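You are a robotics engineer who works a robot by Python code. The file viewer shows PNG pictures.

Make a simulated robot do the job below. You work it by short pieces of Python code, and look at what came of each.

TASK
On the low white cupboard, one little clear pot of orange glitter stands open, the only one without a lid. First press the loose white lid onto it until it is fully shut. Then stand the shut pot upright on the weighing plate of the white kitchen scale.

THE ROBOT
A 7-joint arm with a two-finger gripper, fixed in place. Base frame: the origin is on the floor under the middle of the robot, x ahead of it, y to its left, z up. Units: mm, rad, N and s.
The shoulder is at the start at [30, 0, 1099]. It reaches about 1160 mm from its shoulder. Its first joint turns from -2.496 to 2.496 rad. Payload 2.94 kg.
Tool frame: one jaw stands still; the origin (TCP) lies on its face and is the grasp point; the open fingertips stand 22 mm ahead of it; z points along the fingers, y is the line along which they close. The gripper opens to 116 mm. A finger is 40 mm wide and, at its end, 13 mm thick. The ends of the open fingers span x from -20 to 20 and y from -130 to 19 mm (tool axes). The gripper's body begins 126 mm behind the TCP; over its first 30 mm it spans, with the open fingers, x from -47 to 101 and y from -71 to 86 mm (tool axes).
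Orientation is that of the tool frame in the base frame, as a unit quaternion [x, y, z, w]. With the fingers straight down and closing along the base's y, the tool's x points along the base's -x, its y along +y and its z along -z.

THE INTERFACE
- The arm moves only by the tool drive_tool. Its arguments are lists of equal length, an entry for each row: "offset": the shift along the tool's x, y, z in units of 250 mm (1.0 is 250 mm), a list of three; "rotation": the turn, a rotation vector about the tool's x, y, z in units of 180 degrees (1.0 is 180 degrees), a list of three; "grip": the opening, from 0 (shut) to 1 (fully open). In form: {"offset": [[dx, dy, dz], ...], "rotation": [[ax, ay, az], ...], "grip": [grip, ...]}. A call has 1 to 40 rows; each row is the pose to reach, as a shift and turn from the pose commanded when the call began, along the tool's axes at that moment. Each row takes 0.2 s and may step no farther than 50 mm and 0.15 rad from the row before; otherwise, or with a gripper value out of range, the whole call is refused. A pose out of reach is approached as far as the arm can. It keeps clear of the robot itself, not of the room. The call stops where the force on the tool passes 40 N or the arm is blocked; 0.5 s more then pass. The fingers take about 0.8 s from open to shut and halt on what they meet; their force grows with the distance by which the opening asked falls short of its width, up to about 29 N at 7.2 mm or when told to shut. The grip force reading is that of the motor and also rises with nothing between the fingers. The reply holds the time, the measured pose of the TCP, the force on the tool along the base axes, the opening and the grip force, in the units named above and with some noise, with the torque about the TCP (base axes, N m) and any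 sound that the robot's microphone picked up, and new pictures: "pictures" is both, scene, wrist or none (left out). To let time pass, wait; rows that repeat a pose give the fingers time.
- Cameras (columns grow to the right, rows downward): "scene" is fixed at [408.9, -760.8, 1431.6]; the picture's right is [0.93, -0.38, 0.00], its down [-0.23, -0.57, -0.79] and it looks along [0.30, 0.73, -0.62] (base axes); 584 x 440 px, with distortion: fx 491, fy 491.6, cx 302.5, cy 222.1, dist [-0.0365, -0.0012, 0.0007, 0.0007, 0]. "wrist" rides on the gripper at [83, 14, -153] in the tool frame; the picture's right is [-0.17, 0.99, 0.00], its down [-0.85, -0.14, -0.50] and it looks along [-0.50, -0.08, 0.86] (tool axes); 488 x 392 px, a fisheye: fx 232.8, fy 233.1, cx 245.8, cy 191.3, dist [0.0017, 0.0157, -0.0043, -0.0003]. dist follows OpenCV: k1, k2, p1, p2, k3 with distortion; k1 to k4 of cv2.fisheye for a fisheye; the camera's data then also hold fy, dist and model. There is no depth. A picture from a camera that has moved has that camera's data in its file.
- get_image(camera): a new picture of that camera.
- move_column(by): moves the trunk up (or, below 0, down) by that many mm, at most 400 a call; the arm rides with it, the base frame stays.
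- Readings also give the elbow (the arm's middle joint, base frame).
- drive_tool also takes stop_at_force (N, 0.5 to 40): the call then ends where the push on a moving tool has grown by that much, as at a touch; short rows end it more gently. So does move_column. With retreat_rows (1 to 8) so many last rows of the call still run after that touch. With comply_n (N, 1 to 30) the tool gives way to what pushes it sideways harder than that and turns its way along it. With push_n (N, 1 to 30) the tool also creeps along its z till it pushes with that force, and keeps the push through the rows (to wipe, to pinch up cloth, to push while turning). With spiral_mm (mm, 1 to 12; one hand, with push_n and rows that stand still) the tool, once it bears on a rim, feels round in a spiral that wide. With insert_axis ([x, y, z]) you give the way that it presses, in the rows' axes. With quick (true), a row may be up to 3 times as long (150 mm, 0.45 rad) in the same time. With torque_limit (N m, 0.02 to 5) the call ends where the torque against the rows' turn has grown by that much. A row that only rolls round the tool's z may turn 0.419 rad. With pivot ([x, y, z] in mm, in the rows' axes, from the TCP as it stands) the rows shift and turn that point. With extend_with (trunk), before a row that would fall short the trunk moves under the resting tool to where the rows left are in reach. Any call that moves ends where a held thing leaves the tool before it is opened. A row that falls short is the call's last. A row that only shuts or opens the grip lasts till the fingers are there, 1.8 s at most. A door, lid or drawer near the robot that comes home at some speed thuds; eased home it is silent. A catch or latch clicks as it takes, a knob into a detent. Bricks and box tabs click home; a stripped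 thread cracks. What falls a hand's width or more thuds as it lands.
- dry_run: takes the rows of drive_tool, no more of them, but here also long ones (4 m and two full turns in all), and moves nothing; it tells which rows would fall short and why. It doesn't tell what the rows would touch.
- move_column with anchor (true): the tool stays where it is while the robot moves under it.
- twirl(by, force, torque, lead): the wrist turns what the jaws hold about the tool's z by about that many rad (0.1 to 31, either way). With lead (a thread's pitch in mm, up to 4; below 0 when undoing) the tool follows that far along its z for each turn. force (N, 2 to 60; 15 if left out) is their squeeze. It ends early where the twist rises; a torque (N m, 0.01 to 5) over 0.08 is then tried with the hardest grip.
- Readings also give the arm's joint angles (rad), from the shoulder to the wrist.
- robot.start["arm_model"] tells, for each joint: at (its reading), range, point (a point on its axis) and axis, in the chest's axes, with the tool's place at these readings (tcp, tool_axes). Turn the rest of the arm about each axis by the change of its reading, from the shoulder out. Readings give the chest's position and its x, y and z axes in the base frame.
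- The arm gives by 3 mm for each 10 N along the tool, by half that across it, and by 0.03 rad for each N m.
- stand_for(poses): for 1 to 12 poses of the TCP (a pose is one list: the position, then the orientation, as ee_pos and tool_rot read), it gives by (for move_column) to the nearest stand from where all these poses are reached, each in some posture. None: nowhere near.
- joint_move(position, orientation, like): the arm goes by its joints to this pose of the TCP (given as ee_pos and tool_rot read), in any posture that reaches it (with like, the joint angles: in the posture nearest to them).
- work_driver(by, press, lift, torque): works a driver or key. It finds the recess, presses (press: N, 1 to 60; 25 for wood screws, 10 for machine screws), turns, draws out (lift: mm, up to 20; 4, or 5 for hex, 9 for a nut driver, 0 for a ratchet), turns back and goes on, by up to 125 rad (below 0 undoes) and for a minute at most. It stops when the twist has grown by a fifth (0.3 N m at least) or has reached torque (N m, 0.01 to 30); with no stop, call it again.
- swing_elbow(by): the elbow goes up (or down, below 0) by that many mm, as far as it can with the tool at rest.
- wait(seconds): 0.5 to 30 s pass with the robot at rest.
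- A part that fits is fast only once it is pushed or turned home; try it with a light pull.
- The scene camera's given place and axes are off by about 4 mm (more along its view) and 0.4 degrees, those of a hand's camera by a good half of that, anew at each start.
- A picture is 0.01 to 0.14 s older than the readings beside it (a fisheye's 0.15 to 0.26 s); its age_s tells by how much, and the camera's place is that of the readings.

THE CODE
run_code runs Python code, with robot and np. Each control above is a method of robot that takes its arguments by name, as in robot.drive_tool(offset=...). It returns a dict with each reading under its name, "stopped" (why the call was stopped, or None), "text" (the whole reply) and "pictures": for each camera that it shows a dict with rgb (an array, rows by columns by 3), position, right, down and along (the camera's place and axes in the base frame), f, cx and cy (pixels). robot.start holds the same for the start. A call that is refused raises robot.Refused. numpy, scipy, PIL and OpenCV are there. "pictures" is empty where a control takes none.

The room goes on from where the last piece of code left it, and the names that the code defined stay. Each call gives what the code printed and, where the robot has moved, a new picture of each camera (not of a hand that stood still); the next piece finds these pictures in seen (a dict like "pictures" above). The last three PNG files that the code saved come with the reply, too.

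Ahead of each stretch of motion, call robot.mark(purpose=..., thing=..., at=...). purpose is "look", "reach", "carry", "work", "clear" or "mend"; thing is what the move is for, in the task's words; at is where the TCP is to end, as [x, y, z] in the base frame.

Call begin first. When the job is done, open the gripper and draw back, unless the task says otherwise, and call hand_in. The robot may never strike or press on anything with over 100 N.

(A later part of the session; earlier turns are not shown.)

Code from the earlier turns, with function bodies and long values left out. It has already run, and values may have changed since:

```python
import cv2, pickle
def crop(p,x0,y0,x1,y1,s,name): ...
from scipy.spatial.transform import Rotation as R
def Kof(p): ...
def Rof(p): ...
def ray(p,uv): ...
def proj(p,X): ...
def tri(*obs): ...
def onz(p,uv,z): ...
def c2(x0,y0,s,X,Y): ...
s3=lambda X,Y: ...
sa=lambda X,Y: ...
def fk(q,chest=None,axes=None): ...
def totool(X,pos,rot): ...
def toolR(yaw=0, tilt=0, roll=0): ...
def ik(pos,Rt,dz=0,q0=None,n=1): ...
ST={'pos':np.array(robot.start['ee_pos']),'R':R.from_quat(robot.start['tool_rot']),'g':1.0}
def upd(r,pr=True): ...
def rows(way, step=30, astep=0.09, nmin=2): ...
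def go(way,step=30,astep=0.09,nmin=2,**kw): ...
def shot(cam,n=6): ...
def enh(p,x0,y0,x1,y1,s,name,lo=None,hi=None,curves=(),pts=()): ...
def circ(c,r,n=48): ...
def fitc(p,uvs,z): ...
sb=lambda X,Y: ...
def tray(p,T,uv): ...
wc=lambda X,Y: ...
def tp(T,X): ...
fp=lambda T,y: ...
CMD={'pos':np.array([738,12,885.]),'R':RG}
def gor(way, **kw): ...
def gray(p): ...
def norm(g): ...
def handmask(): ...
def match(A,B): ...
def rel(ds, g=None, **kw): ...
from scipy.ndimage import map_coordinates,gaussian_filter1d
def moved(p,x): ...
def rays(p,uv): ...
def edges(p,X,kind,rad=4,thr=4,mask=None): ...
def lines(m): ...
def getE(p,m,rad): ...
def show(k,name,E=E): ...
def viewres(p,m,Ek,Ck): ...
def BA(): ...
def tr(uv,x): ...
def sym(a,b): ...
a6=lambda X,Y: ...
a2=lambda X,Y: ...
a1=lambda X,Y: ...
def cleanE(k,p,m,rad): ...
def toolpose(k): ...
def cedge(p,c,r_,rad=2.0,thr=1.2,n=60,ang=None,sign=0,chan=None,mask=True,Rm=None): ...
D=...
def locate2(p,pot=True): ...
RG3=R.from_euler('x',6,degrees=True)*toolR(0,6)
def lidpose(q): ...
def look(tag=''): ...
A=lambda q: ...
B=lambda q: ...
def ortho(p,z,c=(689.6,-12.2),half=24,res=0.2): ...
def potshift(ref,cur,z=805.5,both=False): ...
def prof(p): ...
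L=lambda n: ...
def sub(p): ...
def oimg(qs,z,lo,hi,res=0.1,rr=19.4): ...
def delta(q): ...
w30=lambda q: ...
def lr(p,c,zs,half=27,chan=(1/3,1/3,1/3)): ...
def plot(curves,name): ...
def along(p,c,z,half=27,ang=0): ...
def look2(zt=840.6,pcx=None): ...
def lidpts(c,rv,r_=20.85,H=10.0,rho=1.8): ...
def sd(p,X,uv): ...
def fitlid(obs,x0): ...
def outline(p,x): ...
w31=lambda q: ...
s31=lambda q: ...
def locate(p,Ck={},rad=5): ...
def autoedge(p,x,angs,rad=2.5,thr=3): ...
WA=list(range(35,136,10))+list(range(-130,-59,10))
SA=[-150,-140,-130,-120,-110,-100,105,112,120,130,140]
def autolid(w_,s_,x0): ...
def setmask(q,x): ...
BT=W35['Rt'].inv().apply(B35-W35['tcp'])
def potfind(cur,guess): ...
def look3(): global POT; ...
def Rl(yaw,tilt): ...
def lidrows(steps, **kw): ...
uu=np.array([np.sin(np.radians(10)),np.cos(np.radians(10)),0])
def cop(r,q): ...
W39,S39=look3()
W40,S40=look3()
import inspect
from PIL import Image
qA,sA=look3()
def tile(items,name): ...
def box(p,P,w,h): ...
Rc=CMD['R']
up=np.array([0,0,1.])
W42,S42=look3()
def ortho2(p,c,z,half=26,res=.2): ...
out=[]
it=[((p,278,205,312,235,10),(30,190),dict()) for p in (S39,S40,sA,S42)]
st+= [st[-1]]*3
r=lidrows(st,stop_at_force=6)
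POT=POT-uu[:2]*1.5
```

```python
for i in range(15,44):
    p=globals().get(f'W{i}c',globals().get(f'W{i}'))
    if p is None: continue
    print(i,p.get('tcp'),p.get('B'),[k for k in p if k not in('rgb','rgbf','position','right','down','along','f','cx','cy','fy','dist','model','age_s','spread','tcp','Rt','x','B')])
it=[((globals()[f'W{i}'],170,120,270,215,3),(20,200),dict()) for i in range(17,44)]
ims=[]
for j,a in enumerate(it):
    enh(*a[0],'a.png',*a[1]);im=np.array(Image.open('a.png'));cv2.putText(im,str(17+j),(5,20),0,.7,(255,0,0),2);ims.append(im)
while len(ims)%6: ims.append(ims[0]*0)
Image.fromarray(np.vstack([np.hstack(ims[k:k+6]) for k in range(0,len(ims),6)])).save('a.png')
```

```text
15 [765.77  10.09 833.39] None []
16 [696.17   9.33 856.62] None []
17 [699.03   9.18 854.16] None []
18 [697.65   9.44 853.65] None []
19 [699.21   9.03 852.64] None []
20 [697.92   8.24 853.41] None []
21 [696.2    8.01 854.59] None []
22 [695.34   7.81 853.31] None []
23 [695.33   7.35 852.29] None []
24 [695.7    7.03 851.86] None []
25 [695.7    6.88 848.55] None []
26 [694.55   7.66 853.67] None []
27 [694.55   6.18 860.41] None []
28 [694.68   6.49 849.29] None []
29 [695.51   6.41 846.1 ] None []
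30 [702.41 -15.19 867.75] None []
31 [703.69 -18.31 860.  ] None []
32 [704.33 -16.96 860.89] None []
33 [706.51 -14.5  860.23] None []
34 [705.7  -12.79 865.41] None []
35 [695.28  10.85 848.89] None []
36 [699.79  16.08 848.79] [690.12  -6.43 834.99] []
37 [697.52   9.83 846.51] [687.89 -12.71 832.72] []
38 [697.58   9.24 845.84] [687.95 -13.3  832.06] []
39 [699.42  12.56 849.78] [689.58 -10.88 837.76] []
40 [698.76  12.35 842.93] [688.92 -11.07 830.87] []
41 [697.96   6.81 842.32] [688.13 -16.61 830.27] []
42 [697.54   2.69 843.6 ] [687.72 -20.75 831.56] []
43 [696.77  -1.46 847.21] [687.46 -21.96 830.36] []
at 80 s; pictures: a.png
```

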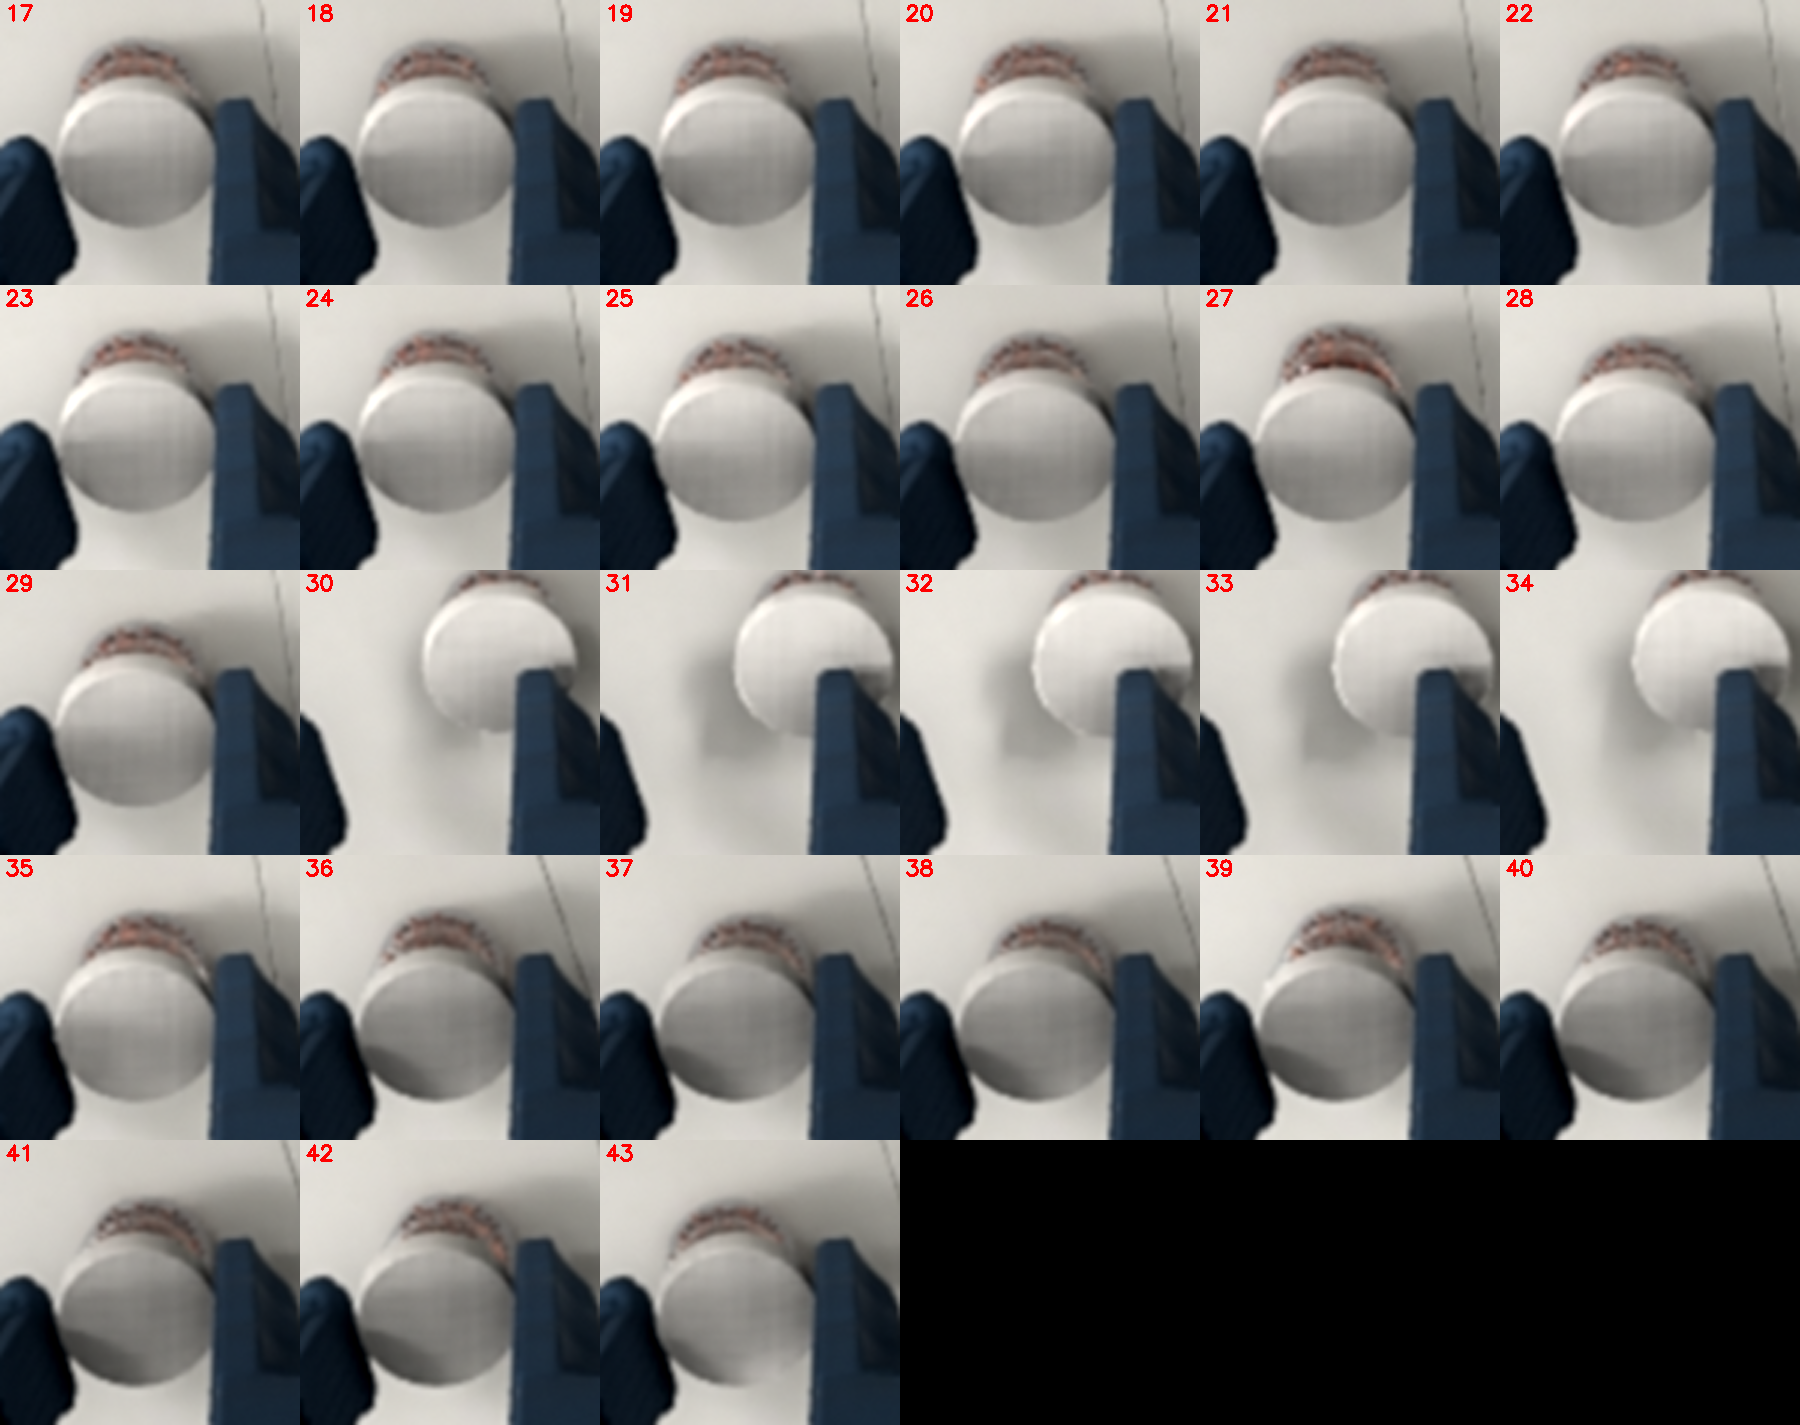

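```python
import io,contextlib,time
res={}
pg=np.array([689.0,-12.2]);t0=time.time()
for i in list(range(17,30))+[35]:
    w_=globals()[f'W{i}'];s_=globals()[f'S{i}']
    x0=[w_['tcp'][0]-8,w_['tcp'][1]-21.5,840.6 if i!=27 else 851,0,0]
    with contextlib.redirect_stdout(io.StringIO()) as f:
        x,o=autolid(w_,s_,x0);x,o=autolid(w_,s_,x)
        pg=potfind(w_,pg)
    n=R.from_rotvec(np.radians([x[3],x[4],0])).apply([0,0,1]);Bq=x[:3]-10*n
    res[i]=(x,Bq,pg.copy());print(i,'B',Bq,'tilt',x[3:],'pot',pg,'delta',Bq[:2]-pg,f.getvalue().splitlines()[-1][:20],round(time.time()-t0))
```

```text
17 B [691.4  -12.01 831.77] tilt [1.66 0.76] pot [689.3 -12.1] delta [2.1  0.09] pot [array([  0.37,  5
18 B [689.88 -11.67 831.4 ] tilt [-0.64  0.95] pot [688.45 -12.5 ] delta [1.43 0.83] pot [array([  0.28,  9
19 B [691.17 -11.93 830.61] tilt [-0.05  2.41] pot [688.8  -12.75] delta [2.37 0.82] pot [array([  0.32,  14
20 B [690.14 -12.72 831.04] tilt [0.46 1.77] pot [687.6 -13.5] delta [2.54 0.78] pot [array([  0.31,  19
21 B [688.09 -12.74 832.57] tilt [0.84 2.62] pot [686.95 -13.6 ] delta [1.14 0.86] pot [array([  0.28,  24
22 B [687.08 -12.99 831.69] tilt [0.31 2.26] pot [686.75 -13.65] delta [0.33 0.66] pot [array([  0.17,  29
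23 B [687.22 -13.73 830.69] tilt [-0.61  1.54] pot [686.8  -14.15] delta [0.42 0.42] pot [array([  0.17,  33
24 B [687.72 -14.16 830.57] tilt [-0.2   0.97] pot [686.95 -14.45] delta [0.77 0.29] pot [array([  0.22,  38
25 B [687.95 -14.65 830.76] tilt [0.14 0.36] pot [687.1  -14.75] delta [0.85 0.1 ] pot [array([  0.39,  41
26 B [684.88 -10.16 824.52] tilt [ 9.57 29.82] pot [686.95 -14.6 ] delta [-2.07  4.44] pot [array([  0.47,  45
27 B [686.38 -14.83 843.01] tilt [0.45 1.22] pot [687.45 -14.85] delta [-1.07  0.02] pot [array([  0.56,  49
28 B [686.73 -14.74 831.65] tilt [0.05 0.79] pot [686.85 -14.6 ] delta [-0.12 -0.14] pot [array([  0.37,  52
29 B [686.6  -14.74 830.09] tilt [0.11 2.97] pot [686.2 -14.3] delta [ 0.4  -0.44] pot [array([  0.35,  55
35 B [689.13 -10.82 832.99] tilt [1.36 0.18] pot [685.3  -13.55] delta [3.83 2.73] pot [array([  0.25,  59
at 80 s; pictures: none, as the robot has not moved
```

```python
print(WA,SA);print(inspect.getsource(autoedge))
it=[((globals()[f'S{i}'],278,200,314,238,10),(40,200),dict()) for i in (30,31,32,33,34)]
tile(it,'a.png')
it=[((globals()[f'W{i}'],200,105,280,185,6),(40,220),dict()) for i in (30,33,34)]
tile(it,'b.png')
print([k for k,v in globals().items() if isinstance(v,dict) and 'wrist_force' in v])
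```

```text
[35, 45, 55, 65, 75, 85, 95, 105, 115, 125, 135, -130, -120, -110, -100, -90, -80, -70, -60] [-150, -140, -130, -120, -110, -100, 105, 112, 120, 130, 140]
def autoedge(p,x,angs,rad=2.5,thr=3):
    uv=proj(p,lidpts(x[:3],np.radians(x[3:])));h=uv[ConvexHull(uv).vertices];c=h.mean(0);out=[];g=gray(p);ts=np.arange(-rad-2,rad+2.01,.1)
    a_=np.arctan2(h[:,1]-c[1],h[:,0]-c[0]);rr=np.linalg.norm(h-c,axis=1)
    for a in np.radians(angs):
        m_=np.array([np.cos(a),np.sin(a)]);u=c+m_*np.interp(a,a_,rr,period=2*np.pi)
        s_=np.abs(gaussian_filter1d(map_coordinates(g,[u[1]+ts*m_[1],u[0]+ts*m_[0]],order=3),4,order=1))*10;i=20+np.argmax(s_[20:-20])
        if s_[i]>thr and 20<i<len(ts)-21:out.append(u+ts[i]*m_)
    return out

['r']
at 80 s; pictures: a.png, b.png
```

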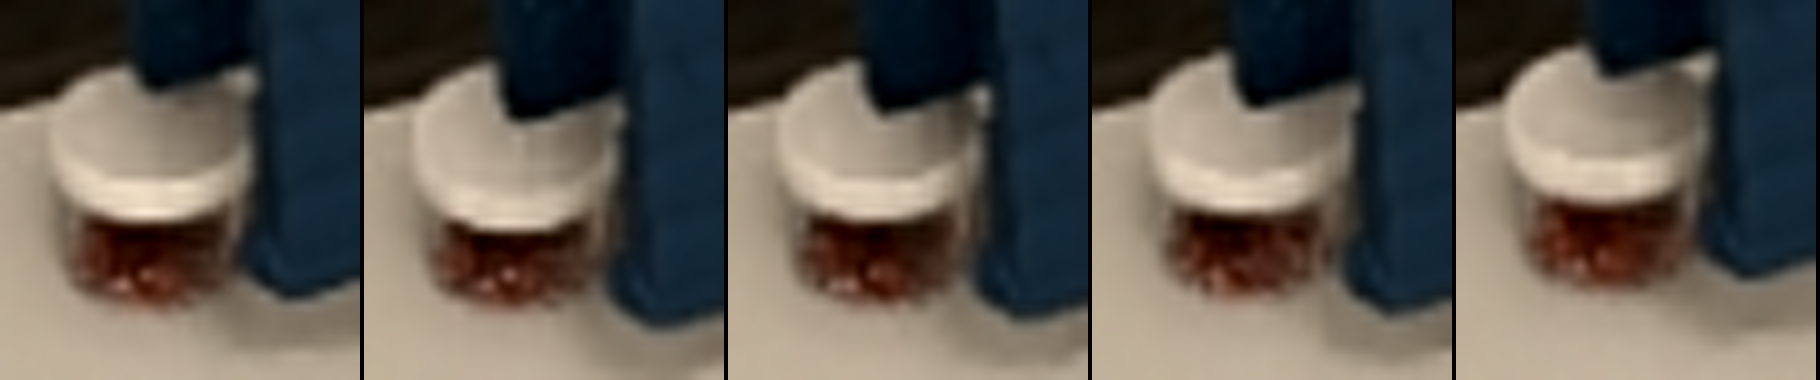

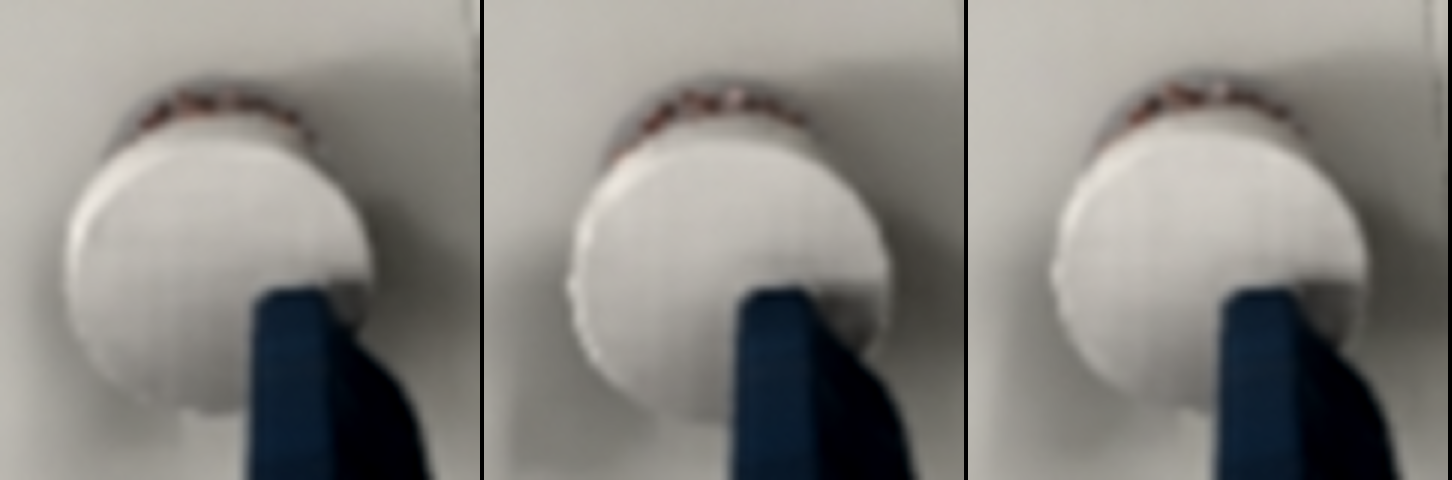

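```python
def Rl2(spin,tilt): return R.from_euler('z',-10,degrees=True)*R.from_euler('x',-tilt,degrees=True)*R.from_euler('z',spin,degrees=True)*RG3
robot.mark(purpose='mend',thing='white lid',at=[701,-2,844])
st=[(2.5*up+0.4*uu,Rl2(0,0)),(5*up+0.8*uu,Rl2(0,0)),(6*up+1.0*uu,Rl2(-4,1.5)),(6*up+1.0*uu,Rl2(-8,4)),(5.6*up+1.0*uu,Rl2(-10,7)),(5*up+1.0*uu,Rl2(-10,10)),(4.2*up+0.8*uu,Rl2(-10,12))]
st+=[(3.6*up-d*uu,Rl2(-10,12)) for d in (0,0.7,1.4,2.1,2.1,2.1,2.1)]
r=lidrows(st,stop_at_force=6);print(r['stopped'])
POT=POT-uu[:2]*0.5
W44,S44=look3()
```

```text
time: 83.0
ee_pos: [697.8, -0.8, 845.0]
tool_rot: [0.169, 0.982, -0.06, 0.063]
wrist_force: [0.2, 0.9, 0.7]
mean force: [-0.06, -0.03, 0.18]
wrist_torque: [-0.04, 0.01, 0.0]
grip_width: 43.1
grasp_force: 28.1
joint angles: [0.248, 0.349, -0.244, 0.211, 0.086, 0.374, 0.501]
elbow: [469.6, 29.0, 1256.5]
joints allow a turn about the tool's z of: [2.443, -3.665]
trunk travel left (down, up): [-129.0, 361.0]
chest position: [3.3, -0.0, 1034.9]
chest axes: [[1.0, 0.0, -0.0023], [0.0, 1.0, -0.0001], [0.0023, 0.0001, 1.0]]
None
corr [ 1.16 -1.71  1.41 -2.41  5.7   2.33] tcp [699.98  -3.21 845.26] rot vs cmd [0.85 1.25 1.17]
pot [array([  0.46, 686.33, -26.94]), array([  0.39, 686.13, -27.04])]
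lid bottom [686.66 -24.69 832.94] tilt [-11.59   2.1 ] delta [0.42 2.3 ]
at 83 s; pictures: scene, wrist, b.png, c.png
```

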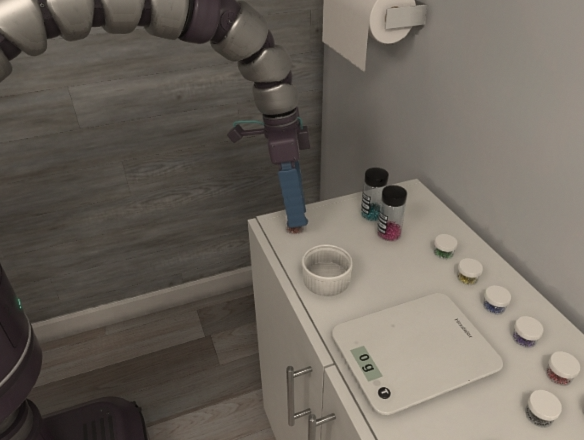

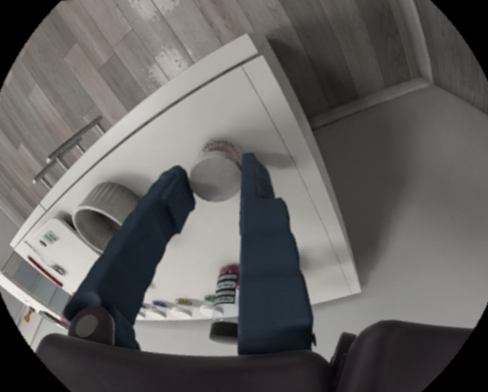

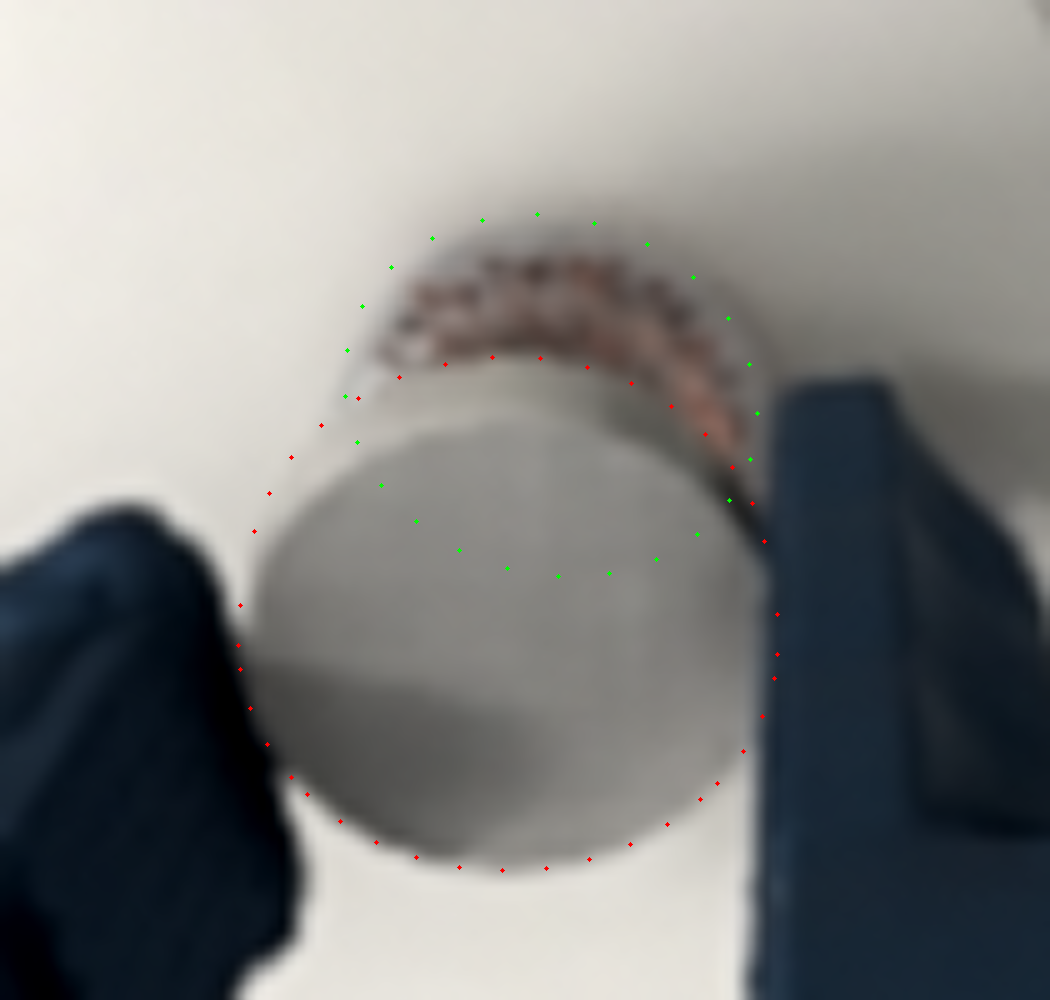

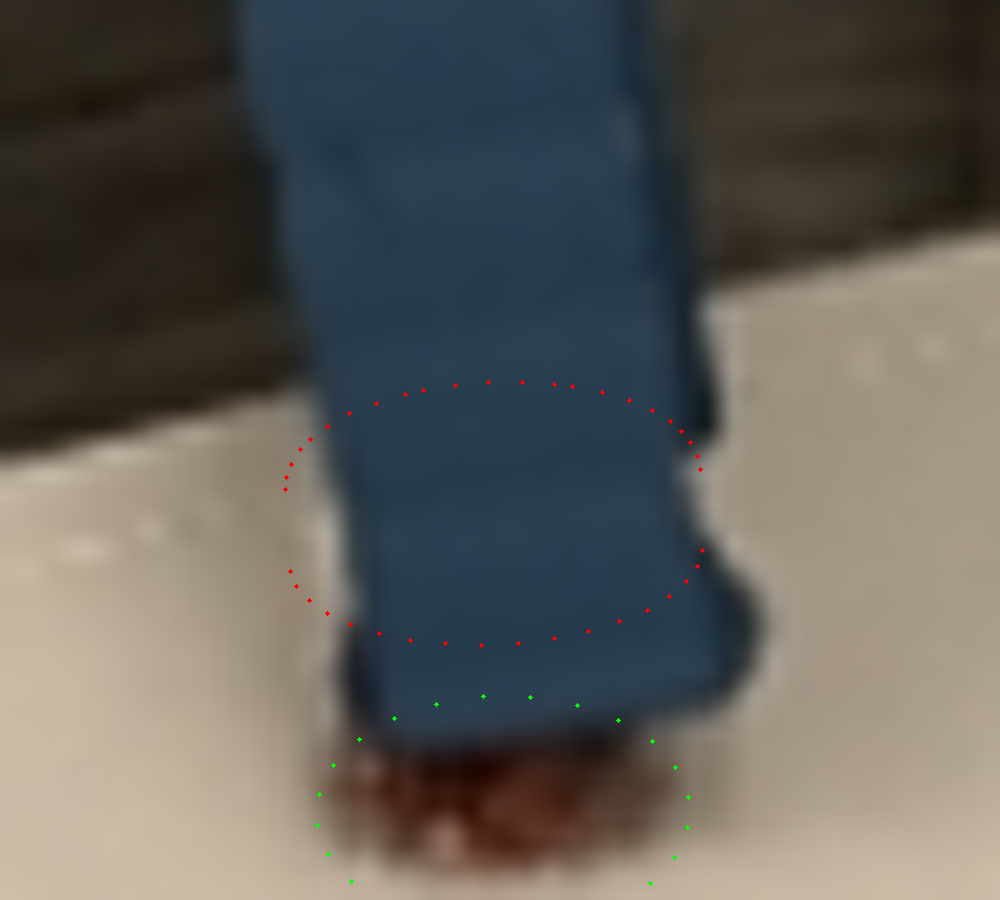

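```python
robot.mark(purpose='work',thing='white lid',at=[699.5,-6,842.3])
Rc=CMD['R']
st=[(z*up-d*uu,Rc) for z,d in ((-.5,0.3),(-1,0.8),(-1.1,1.4),(-1.2,2.0),(-1.3,2.5),(-1.8,2.8),(-2.3,3.0),(-2.8,3.2),(-2.8,3.2),(-2.8,3.2),(-2.8,3.2))]
r=lidrows(st,stop_at_force=5);print(r['stopped'])
POT=POT-uu[:2]*2.5
W45,S45=look3()
```

```text
time: 85.4
ee_pos: [698.5, -6.3, 841.9]
tool_rot: [0.169, 0.982, -0.06, 0.063]
wrist_force: [-0.1, 0.1, 0.5]
mean force: [-0.08, -0.2, -0.19]
wrist_torque: [0.03, 0.0, 0.04]
grip_width: 43.1
grasp_force: 27.9
joint angles: [0.25, 0.349, -0.243, 0.215, 0.086, 0.368, 0.496]
elbow: [467.2, 26.4, 1257.8]
joints allow a turn about the tool's z of: [2.443, -3.665]
trunk travel left (down, up): [-129.0, 361.0]
chest position: [3.3, -0.0, 1034.9]
chest axes: [[1.0, 0.0, -0.0023], [0.0, 1.0, 0.0], [0.0023, 0.0, 1.0]]
None
corr [-0.27 -0.14  1.17 -1.5   6.43  0.64] tcp [699.47  -7.11 841.96] rot vs cmd [0.5  0.99 0.93]
pot [array([  0.45, 685.5 , -29.66]), array([  0.45, 685.3 , -29.66])]
lid bottom [686.14 -28.59 829.64] tilt [-11.61   2.09] delta [0.74 1.07]
at 85 s; pictures: scene, wrist, b.png, c.png
```

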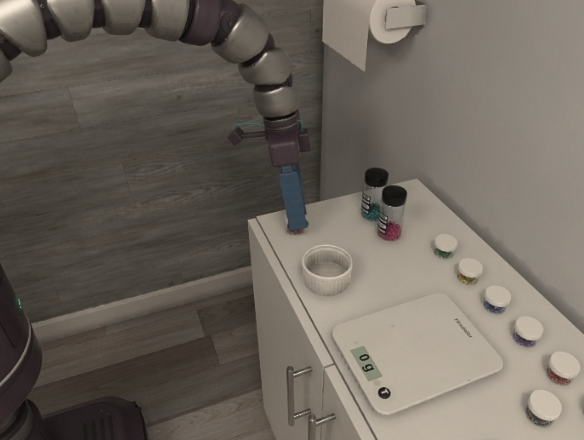

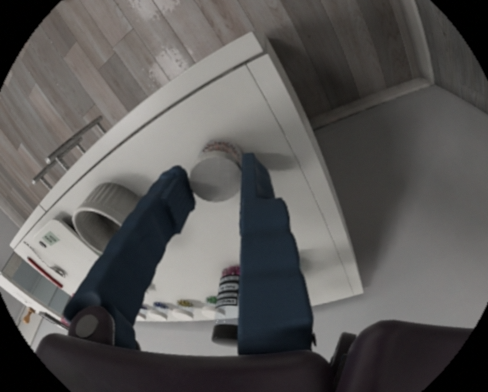

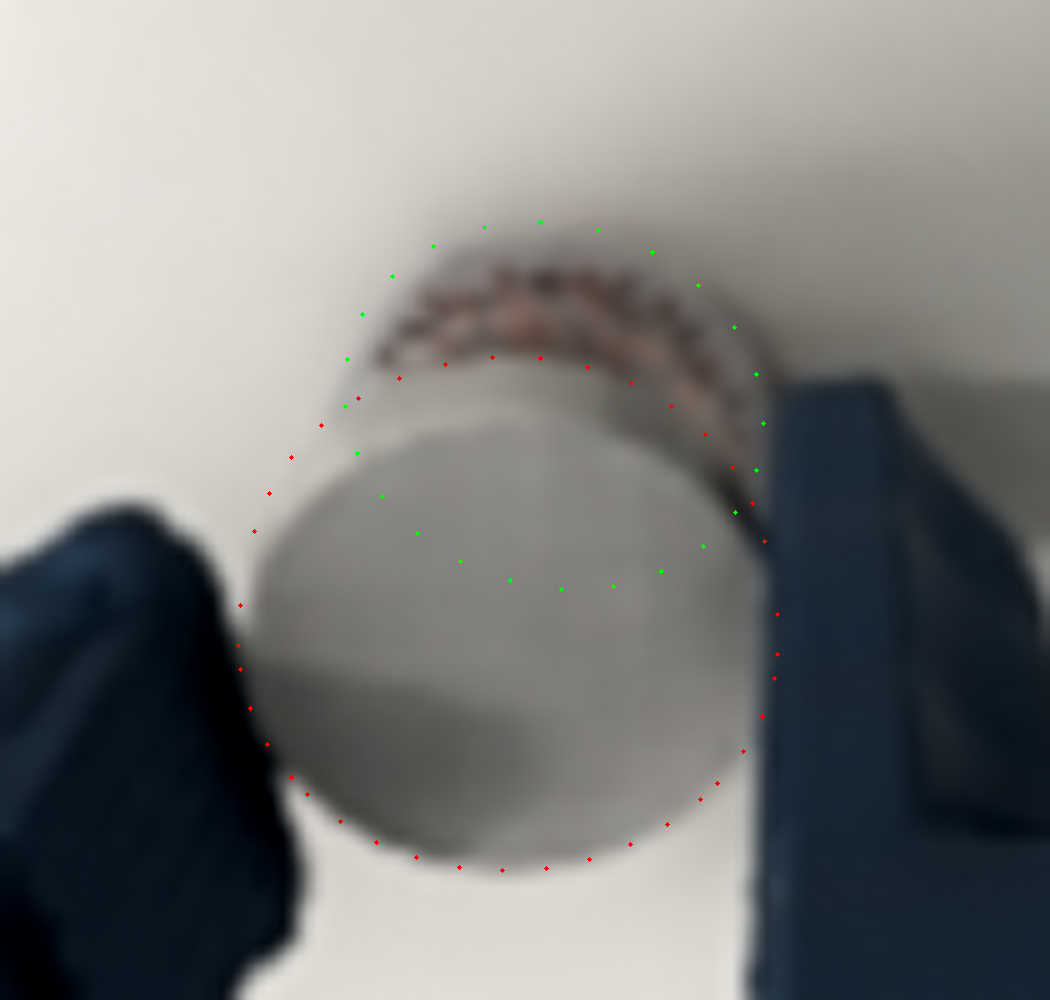

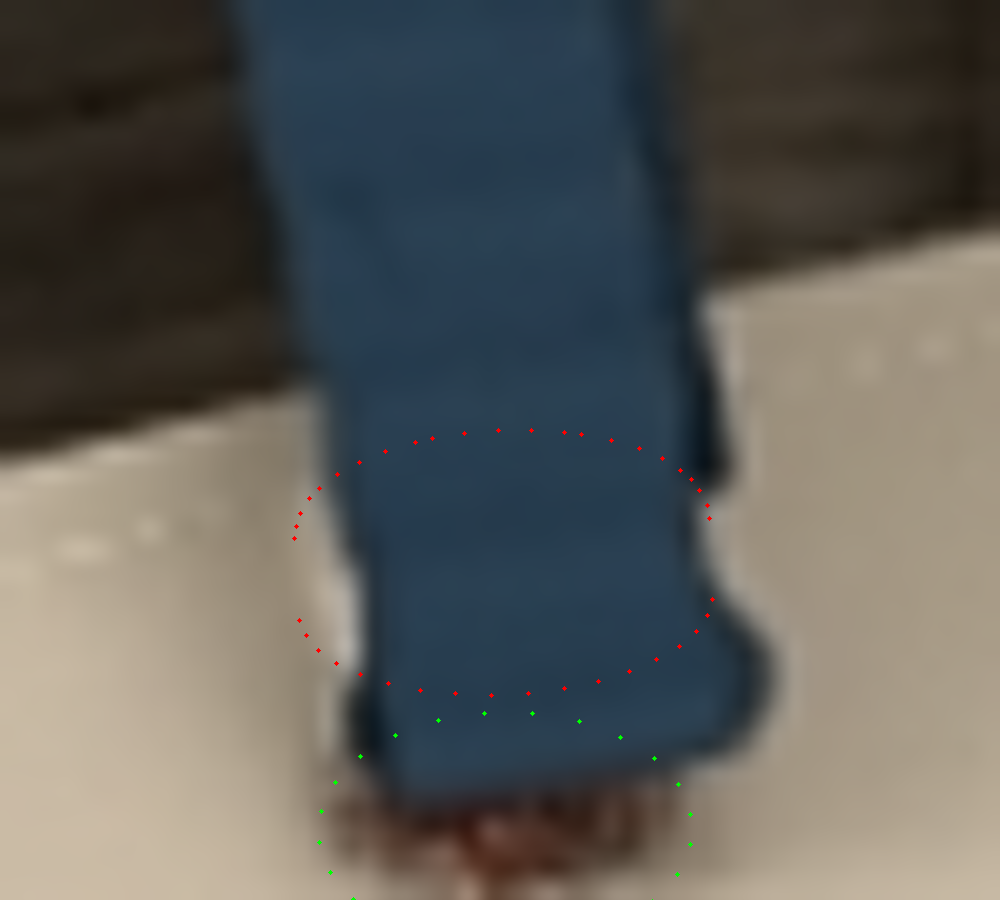

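```python
robot.mark(purpose='work',thing='white lid',at=[699,-10,843])
st=[]
for k in range(1,13):
    t=12-k;dz=-15*(np.sin(np.radians(12))-np.sin(np.radians(t)))
    st.append((dz*up-uu*2.0*k/12,Rl2(-10,t)))
st+= [st[-1]]*3
r=lidrows(st,stop_at_force=6);print(r['stopped'])
POT=POT-uu[:2]*1.5
W46,S46=look3()
```

```text
time: 88.6
ee_pos: [699.1, -10.3, 844.5]
tool_rot: [0.177, 0.981, 0.043, 0.064]
wrist_force: [0.1, 0.3, 0.5]
mean force: [-0.29, -0.57, -0.06]
wrist_torque: [0.0, -0.01, 0.02]
grip_width: 43.1
grasp_force: 28.1
joint angles: [0.222, 0.333, -0.138, 0.253, 0.25, 0.326, 0.251]
elbow: [465.0, -18.5, 1271.1]
joints allow a turn about the tool's z of: [2.618, -3.491]
trunk travel left (down, up): [-129.0, 361.0]
chest position: [3.3, -0.2, 1034.9]
chest axes: [[1.0, 0.0, -0.0023], [0.0, 1.0, 0.0002], [0.0023, -0.0002, 1.0]]
None
corr [ 1.46 -1.81 -0.92 -2.36  3.45  0.95] tcp [699.   -11.84 843.08] rot vs cmd [-1.94 -2.21  0.01]
pot [array([  0.63, 685.64, -31.83]), array([  0.58, 685.34, -31.63])]
lid bottom [686.24 -30.32 826.16] tilt [-0.01 -0.15] delta [0.75 1.41]
at 89 s; pictures: scene, wrist, b.png, c.png
```

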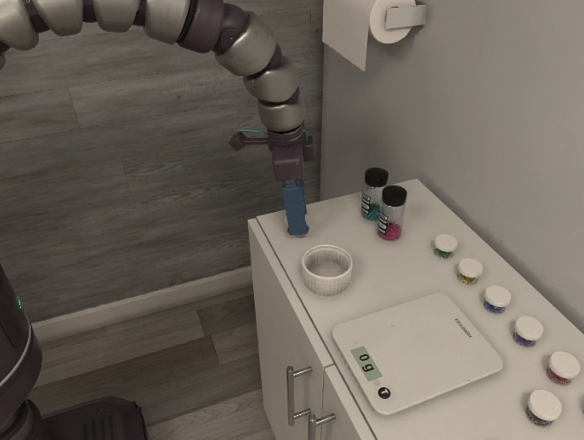

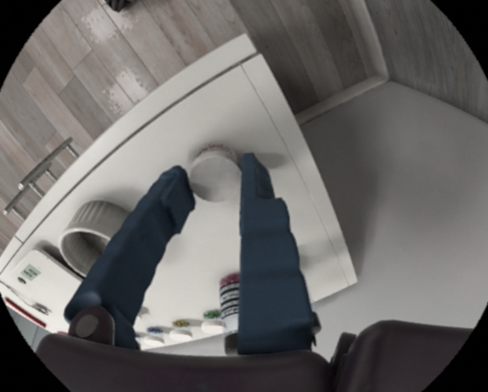

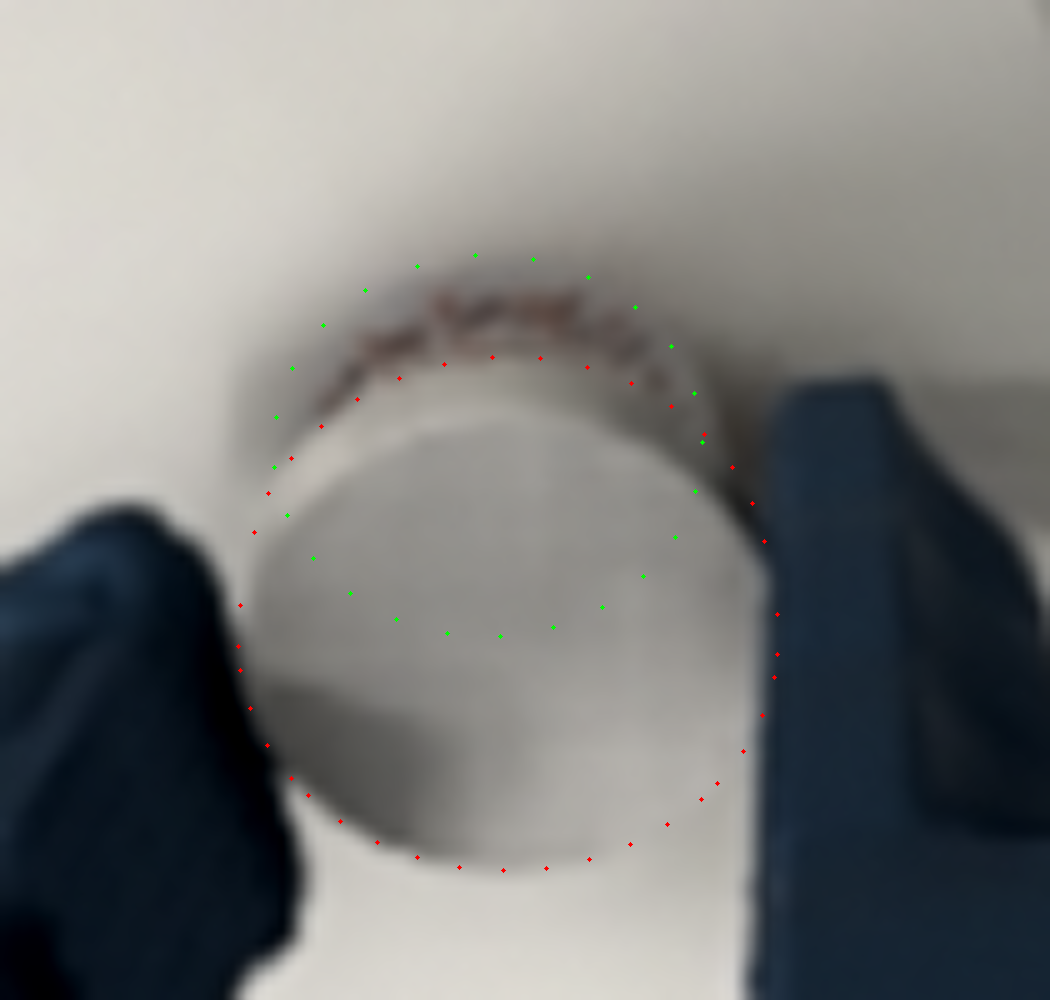

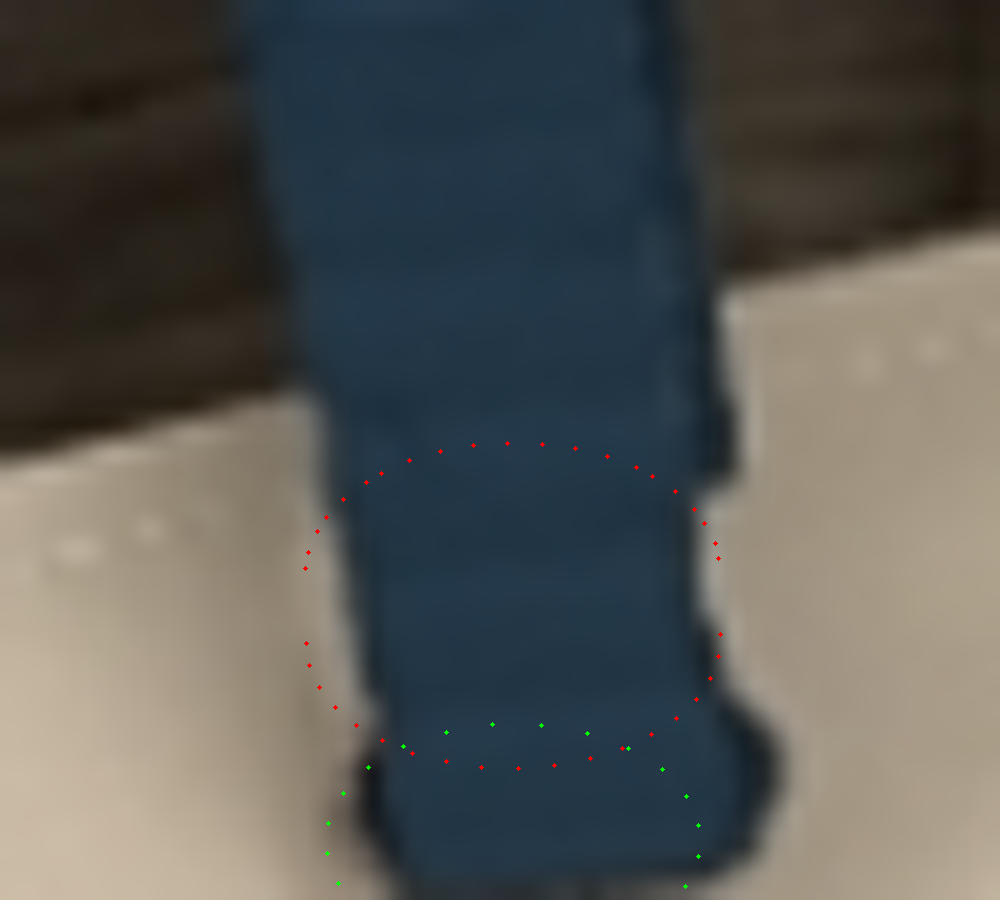

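```python
robot.mark(purpose='work',thing='white lid',at=[699,-11,838.5])
axv=CMD['R'].inv().apply([0,0,-1]).tolist()
r=rel([[0,0,0]]*10,push_n=22,insert_axis=axv);print(r['stopped'])
W47,S47=look3()
```

```text
time: 90.8
ee_pos: [698.5, -10.7, 840.3]
tool_rot: [0.175, 0.982, 0.035, 0.064]
wrist_force: [0.1, -0.8, 20.6]
mean force: [-0.72, -0.29, 18.67]
wrist_torque: [-0.37, 0.25, -0.02]
grip_width: 43.1
grasp_force: 27.4
joint angles: [0.223, 0.337, -0.145, 0.25, 0.237, 0.326, 0.269]
elbow: [464.2, -18.7, 1263.5]
joints allow a turn about the tool's z of: [2.618, -3.491]
trunk travel left (down, up): [-129.0, 361.0]
chest position: [0.8, 0.1, 1035.3]
chest axes: [[1.0, 0.0, -0.0009], [0.0, 1.0, 0.0001], [0.0009, -0.0001, 1.0]]
heard: snap
None
corr [-0.07 -1.2  -0.96 -2.67  5.4   1.64] tcp [699.25 -11.77 839.72] rot vs cmd [-12.99   0.83   0.49]
pot [array([  0.71, 685.49, -31.73]), array([  0.63, 685.39, -31.33])]
lid bottom [686.45 -30.44 823.05] tilt [-0.64  0.02] delta [1.01 1.1 ]
at 91 s; pictures: scene, wrist, b.png, c.png
```

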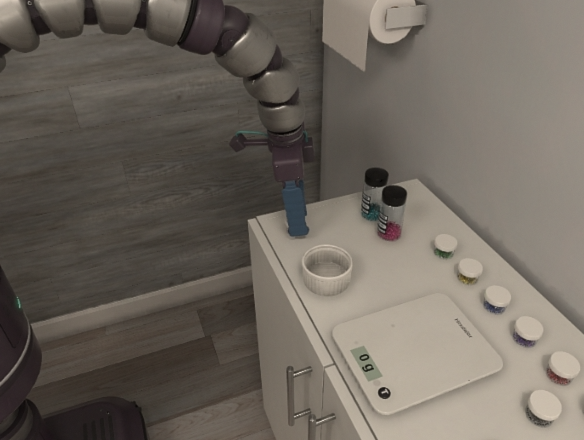

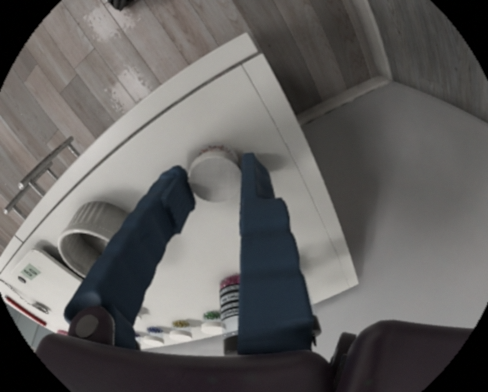

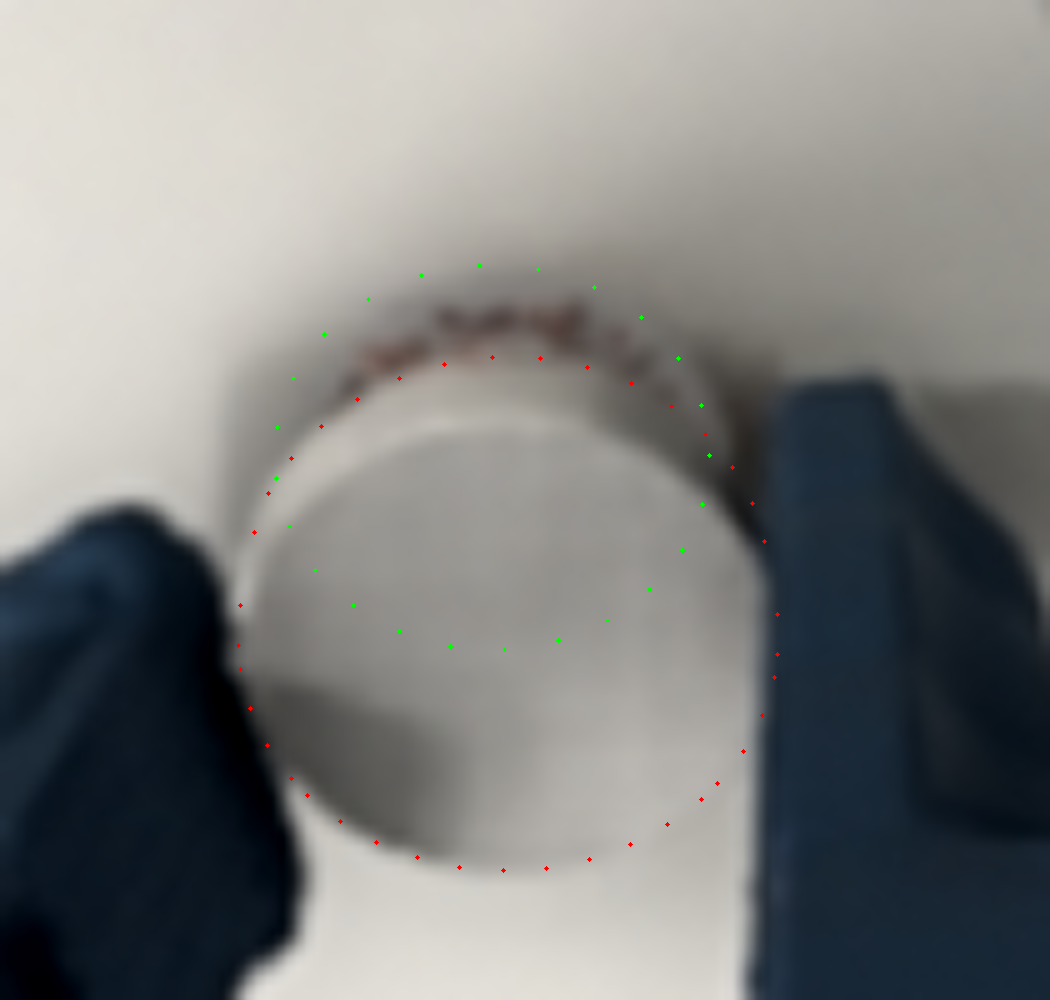

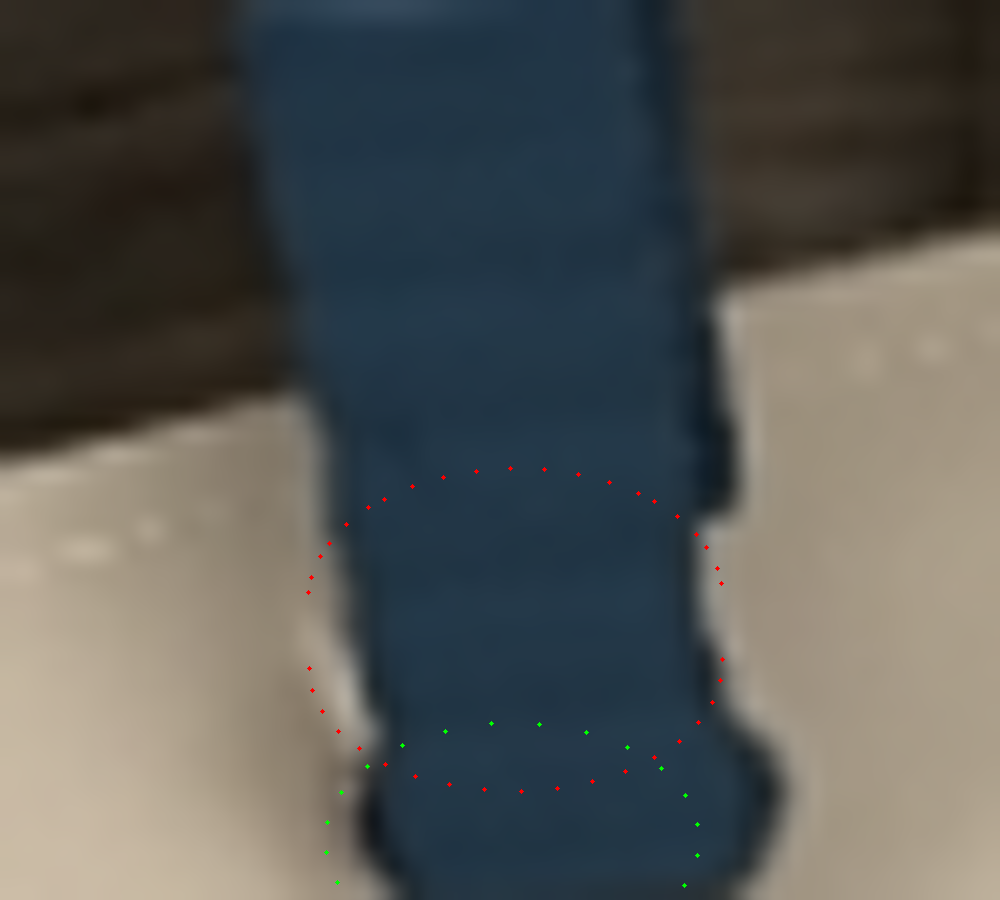

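```python
for tx,ty in ((755,-380),(735,-370),(715,-355)):
    for tilt in (6,10,14,18,22,26):
        Rt_=R.from_euler('z',-28,degrees=True)*R.from_euler('x',6,degrees=True)*toolR(0,tilt)
        P=np.array([tx,ty,842.])-Rt_.apply(BT)
        a=robot.stand_for(poses=[list(P)+list(Rt_.as_quat()),list(P+[0,0,40])+list(Rt_.as_quat())])
        print(tx,ty,tilt,P,a['text'][:120].replace('\n',' '))
```

```text
755 -380 6 [ 770.24 -363.52  858.93] by: None
755 -380 10 [ 769.32 -363.07  859.29] by: None
755 -380 14 [ 768.37 -362.6   859.58] by: None
755 -380 18 [ 767.42 -362.12  859.8 ] by: 100.0
755 -380 22 [ 766.45 -361.62  859.94] by: 100.0
755 -380 26 [ 765.49 -361.12  860.  ] by: 100.0
735 -370 6 [ 750.24 -353.52  858.93] by: None
735 -370 10 [ 749.32 -353.07  859.29] by: None
735 -370 14 [ 748.37 -352.6   859.58] by: 100.0
735 -370 18 [ 747.42 -352.12  859.8 ] by: 100.0
735 -370 22 [ 746.45 -351.62  859.94] by: 100.0
735 -370 26 [ 745.49 -351.12  860.  ] by: 0.0
715 -355 6 [ 730.24 -338.52  858.93] by: None
715 -355 10 [ 729.32 -338.07  859.29] by: 100.0
715 -355 14 [ 728.37 -337.6   859.58] by: 100.0
715 -355 18 [ 727.42 -337.12  859.8 ] by: 0.0
715 -355 22 [ 726.45 -336.62  859.94] by: 0.0
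715 -355 26 [ 725.49 -336.12  860.  ] by: 0.0
at 91 s; pictures: scene, wrist
```

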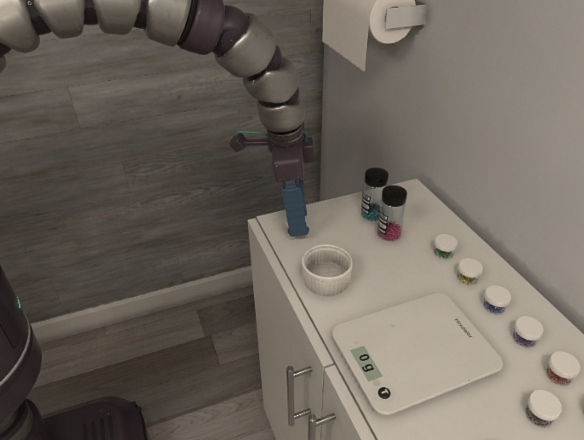

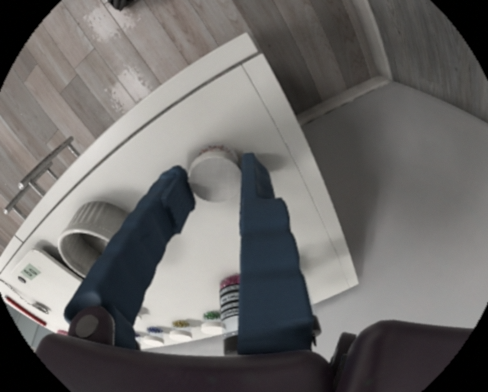

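```python
sC=moved(shot('scene',8),D['S'])
for z in (818,822):
    cs=np.array([onz(sC,uv,z) for uv in ((329.5,328),(444.5,291.5),(505,364),(380,416))]).reshape(4,3)
    print(z,cs[:,:2].round(),cs.mean(0))
enh(sC,320,280,520,425,5,'a.png',60,210,curves=[circ([755,-382,820],19.2,24)])
def Rg(yaw,tilt): return R.from_euler('z',yaw,degrees=True)*R.from_euler('x',6,degrees=True)*toolR(0,tilt)
PV=np.array([6.8,-23.,8.])
keep=(ST['pos'].copy(),ST['R'])
P0=ST['pos']+CMD['R'].apply(PV)
for tilt in (24,28,32):
    ST['R']=CMD['R']
    Ra,Rb=Rg(-20,tilt),Rg(-28,tilt);T=np.array([752,-381,P0[2]+19])
    way=[(P0-Ra.apply(PV),Ra,.33),(P0-Ra.apply(PV)+[0,0,65],Ra,.33),(T-Rb.apply(PV)+[-15,90,55],Rb,.33),(T-Rb.apply(PV)+[0,0,25],Rb,.33),(T-Rb.apply(PV),Rb,.33)]
    print(tilt,robot.dry_run(**rows(way))['text'])
ST['pos'],ST['R']=keep
```

```text
818 [[ 640. -300.]
 [ 858. -301.]
 [ 855. -462.]
 [ 640. -465.]] [ 747.98 -381.77  818.  ]
822 [[ 638. -303.]
 [ 855. -304.]
 [ 852. -464.]
 [ 638. -467.]] [ 745.74 -384.24  822.  ]
24 every row is in reach
28 every row is in reach
32 every row is in reach
at 91 s; pictures: scene, wrist, a.png
```

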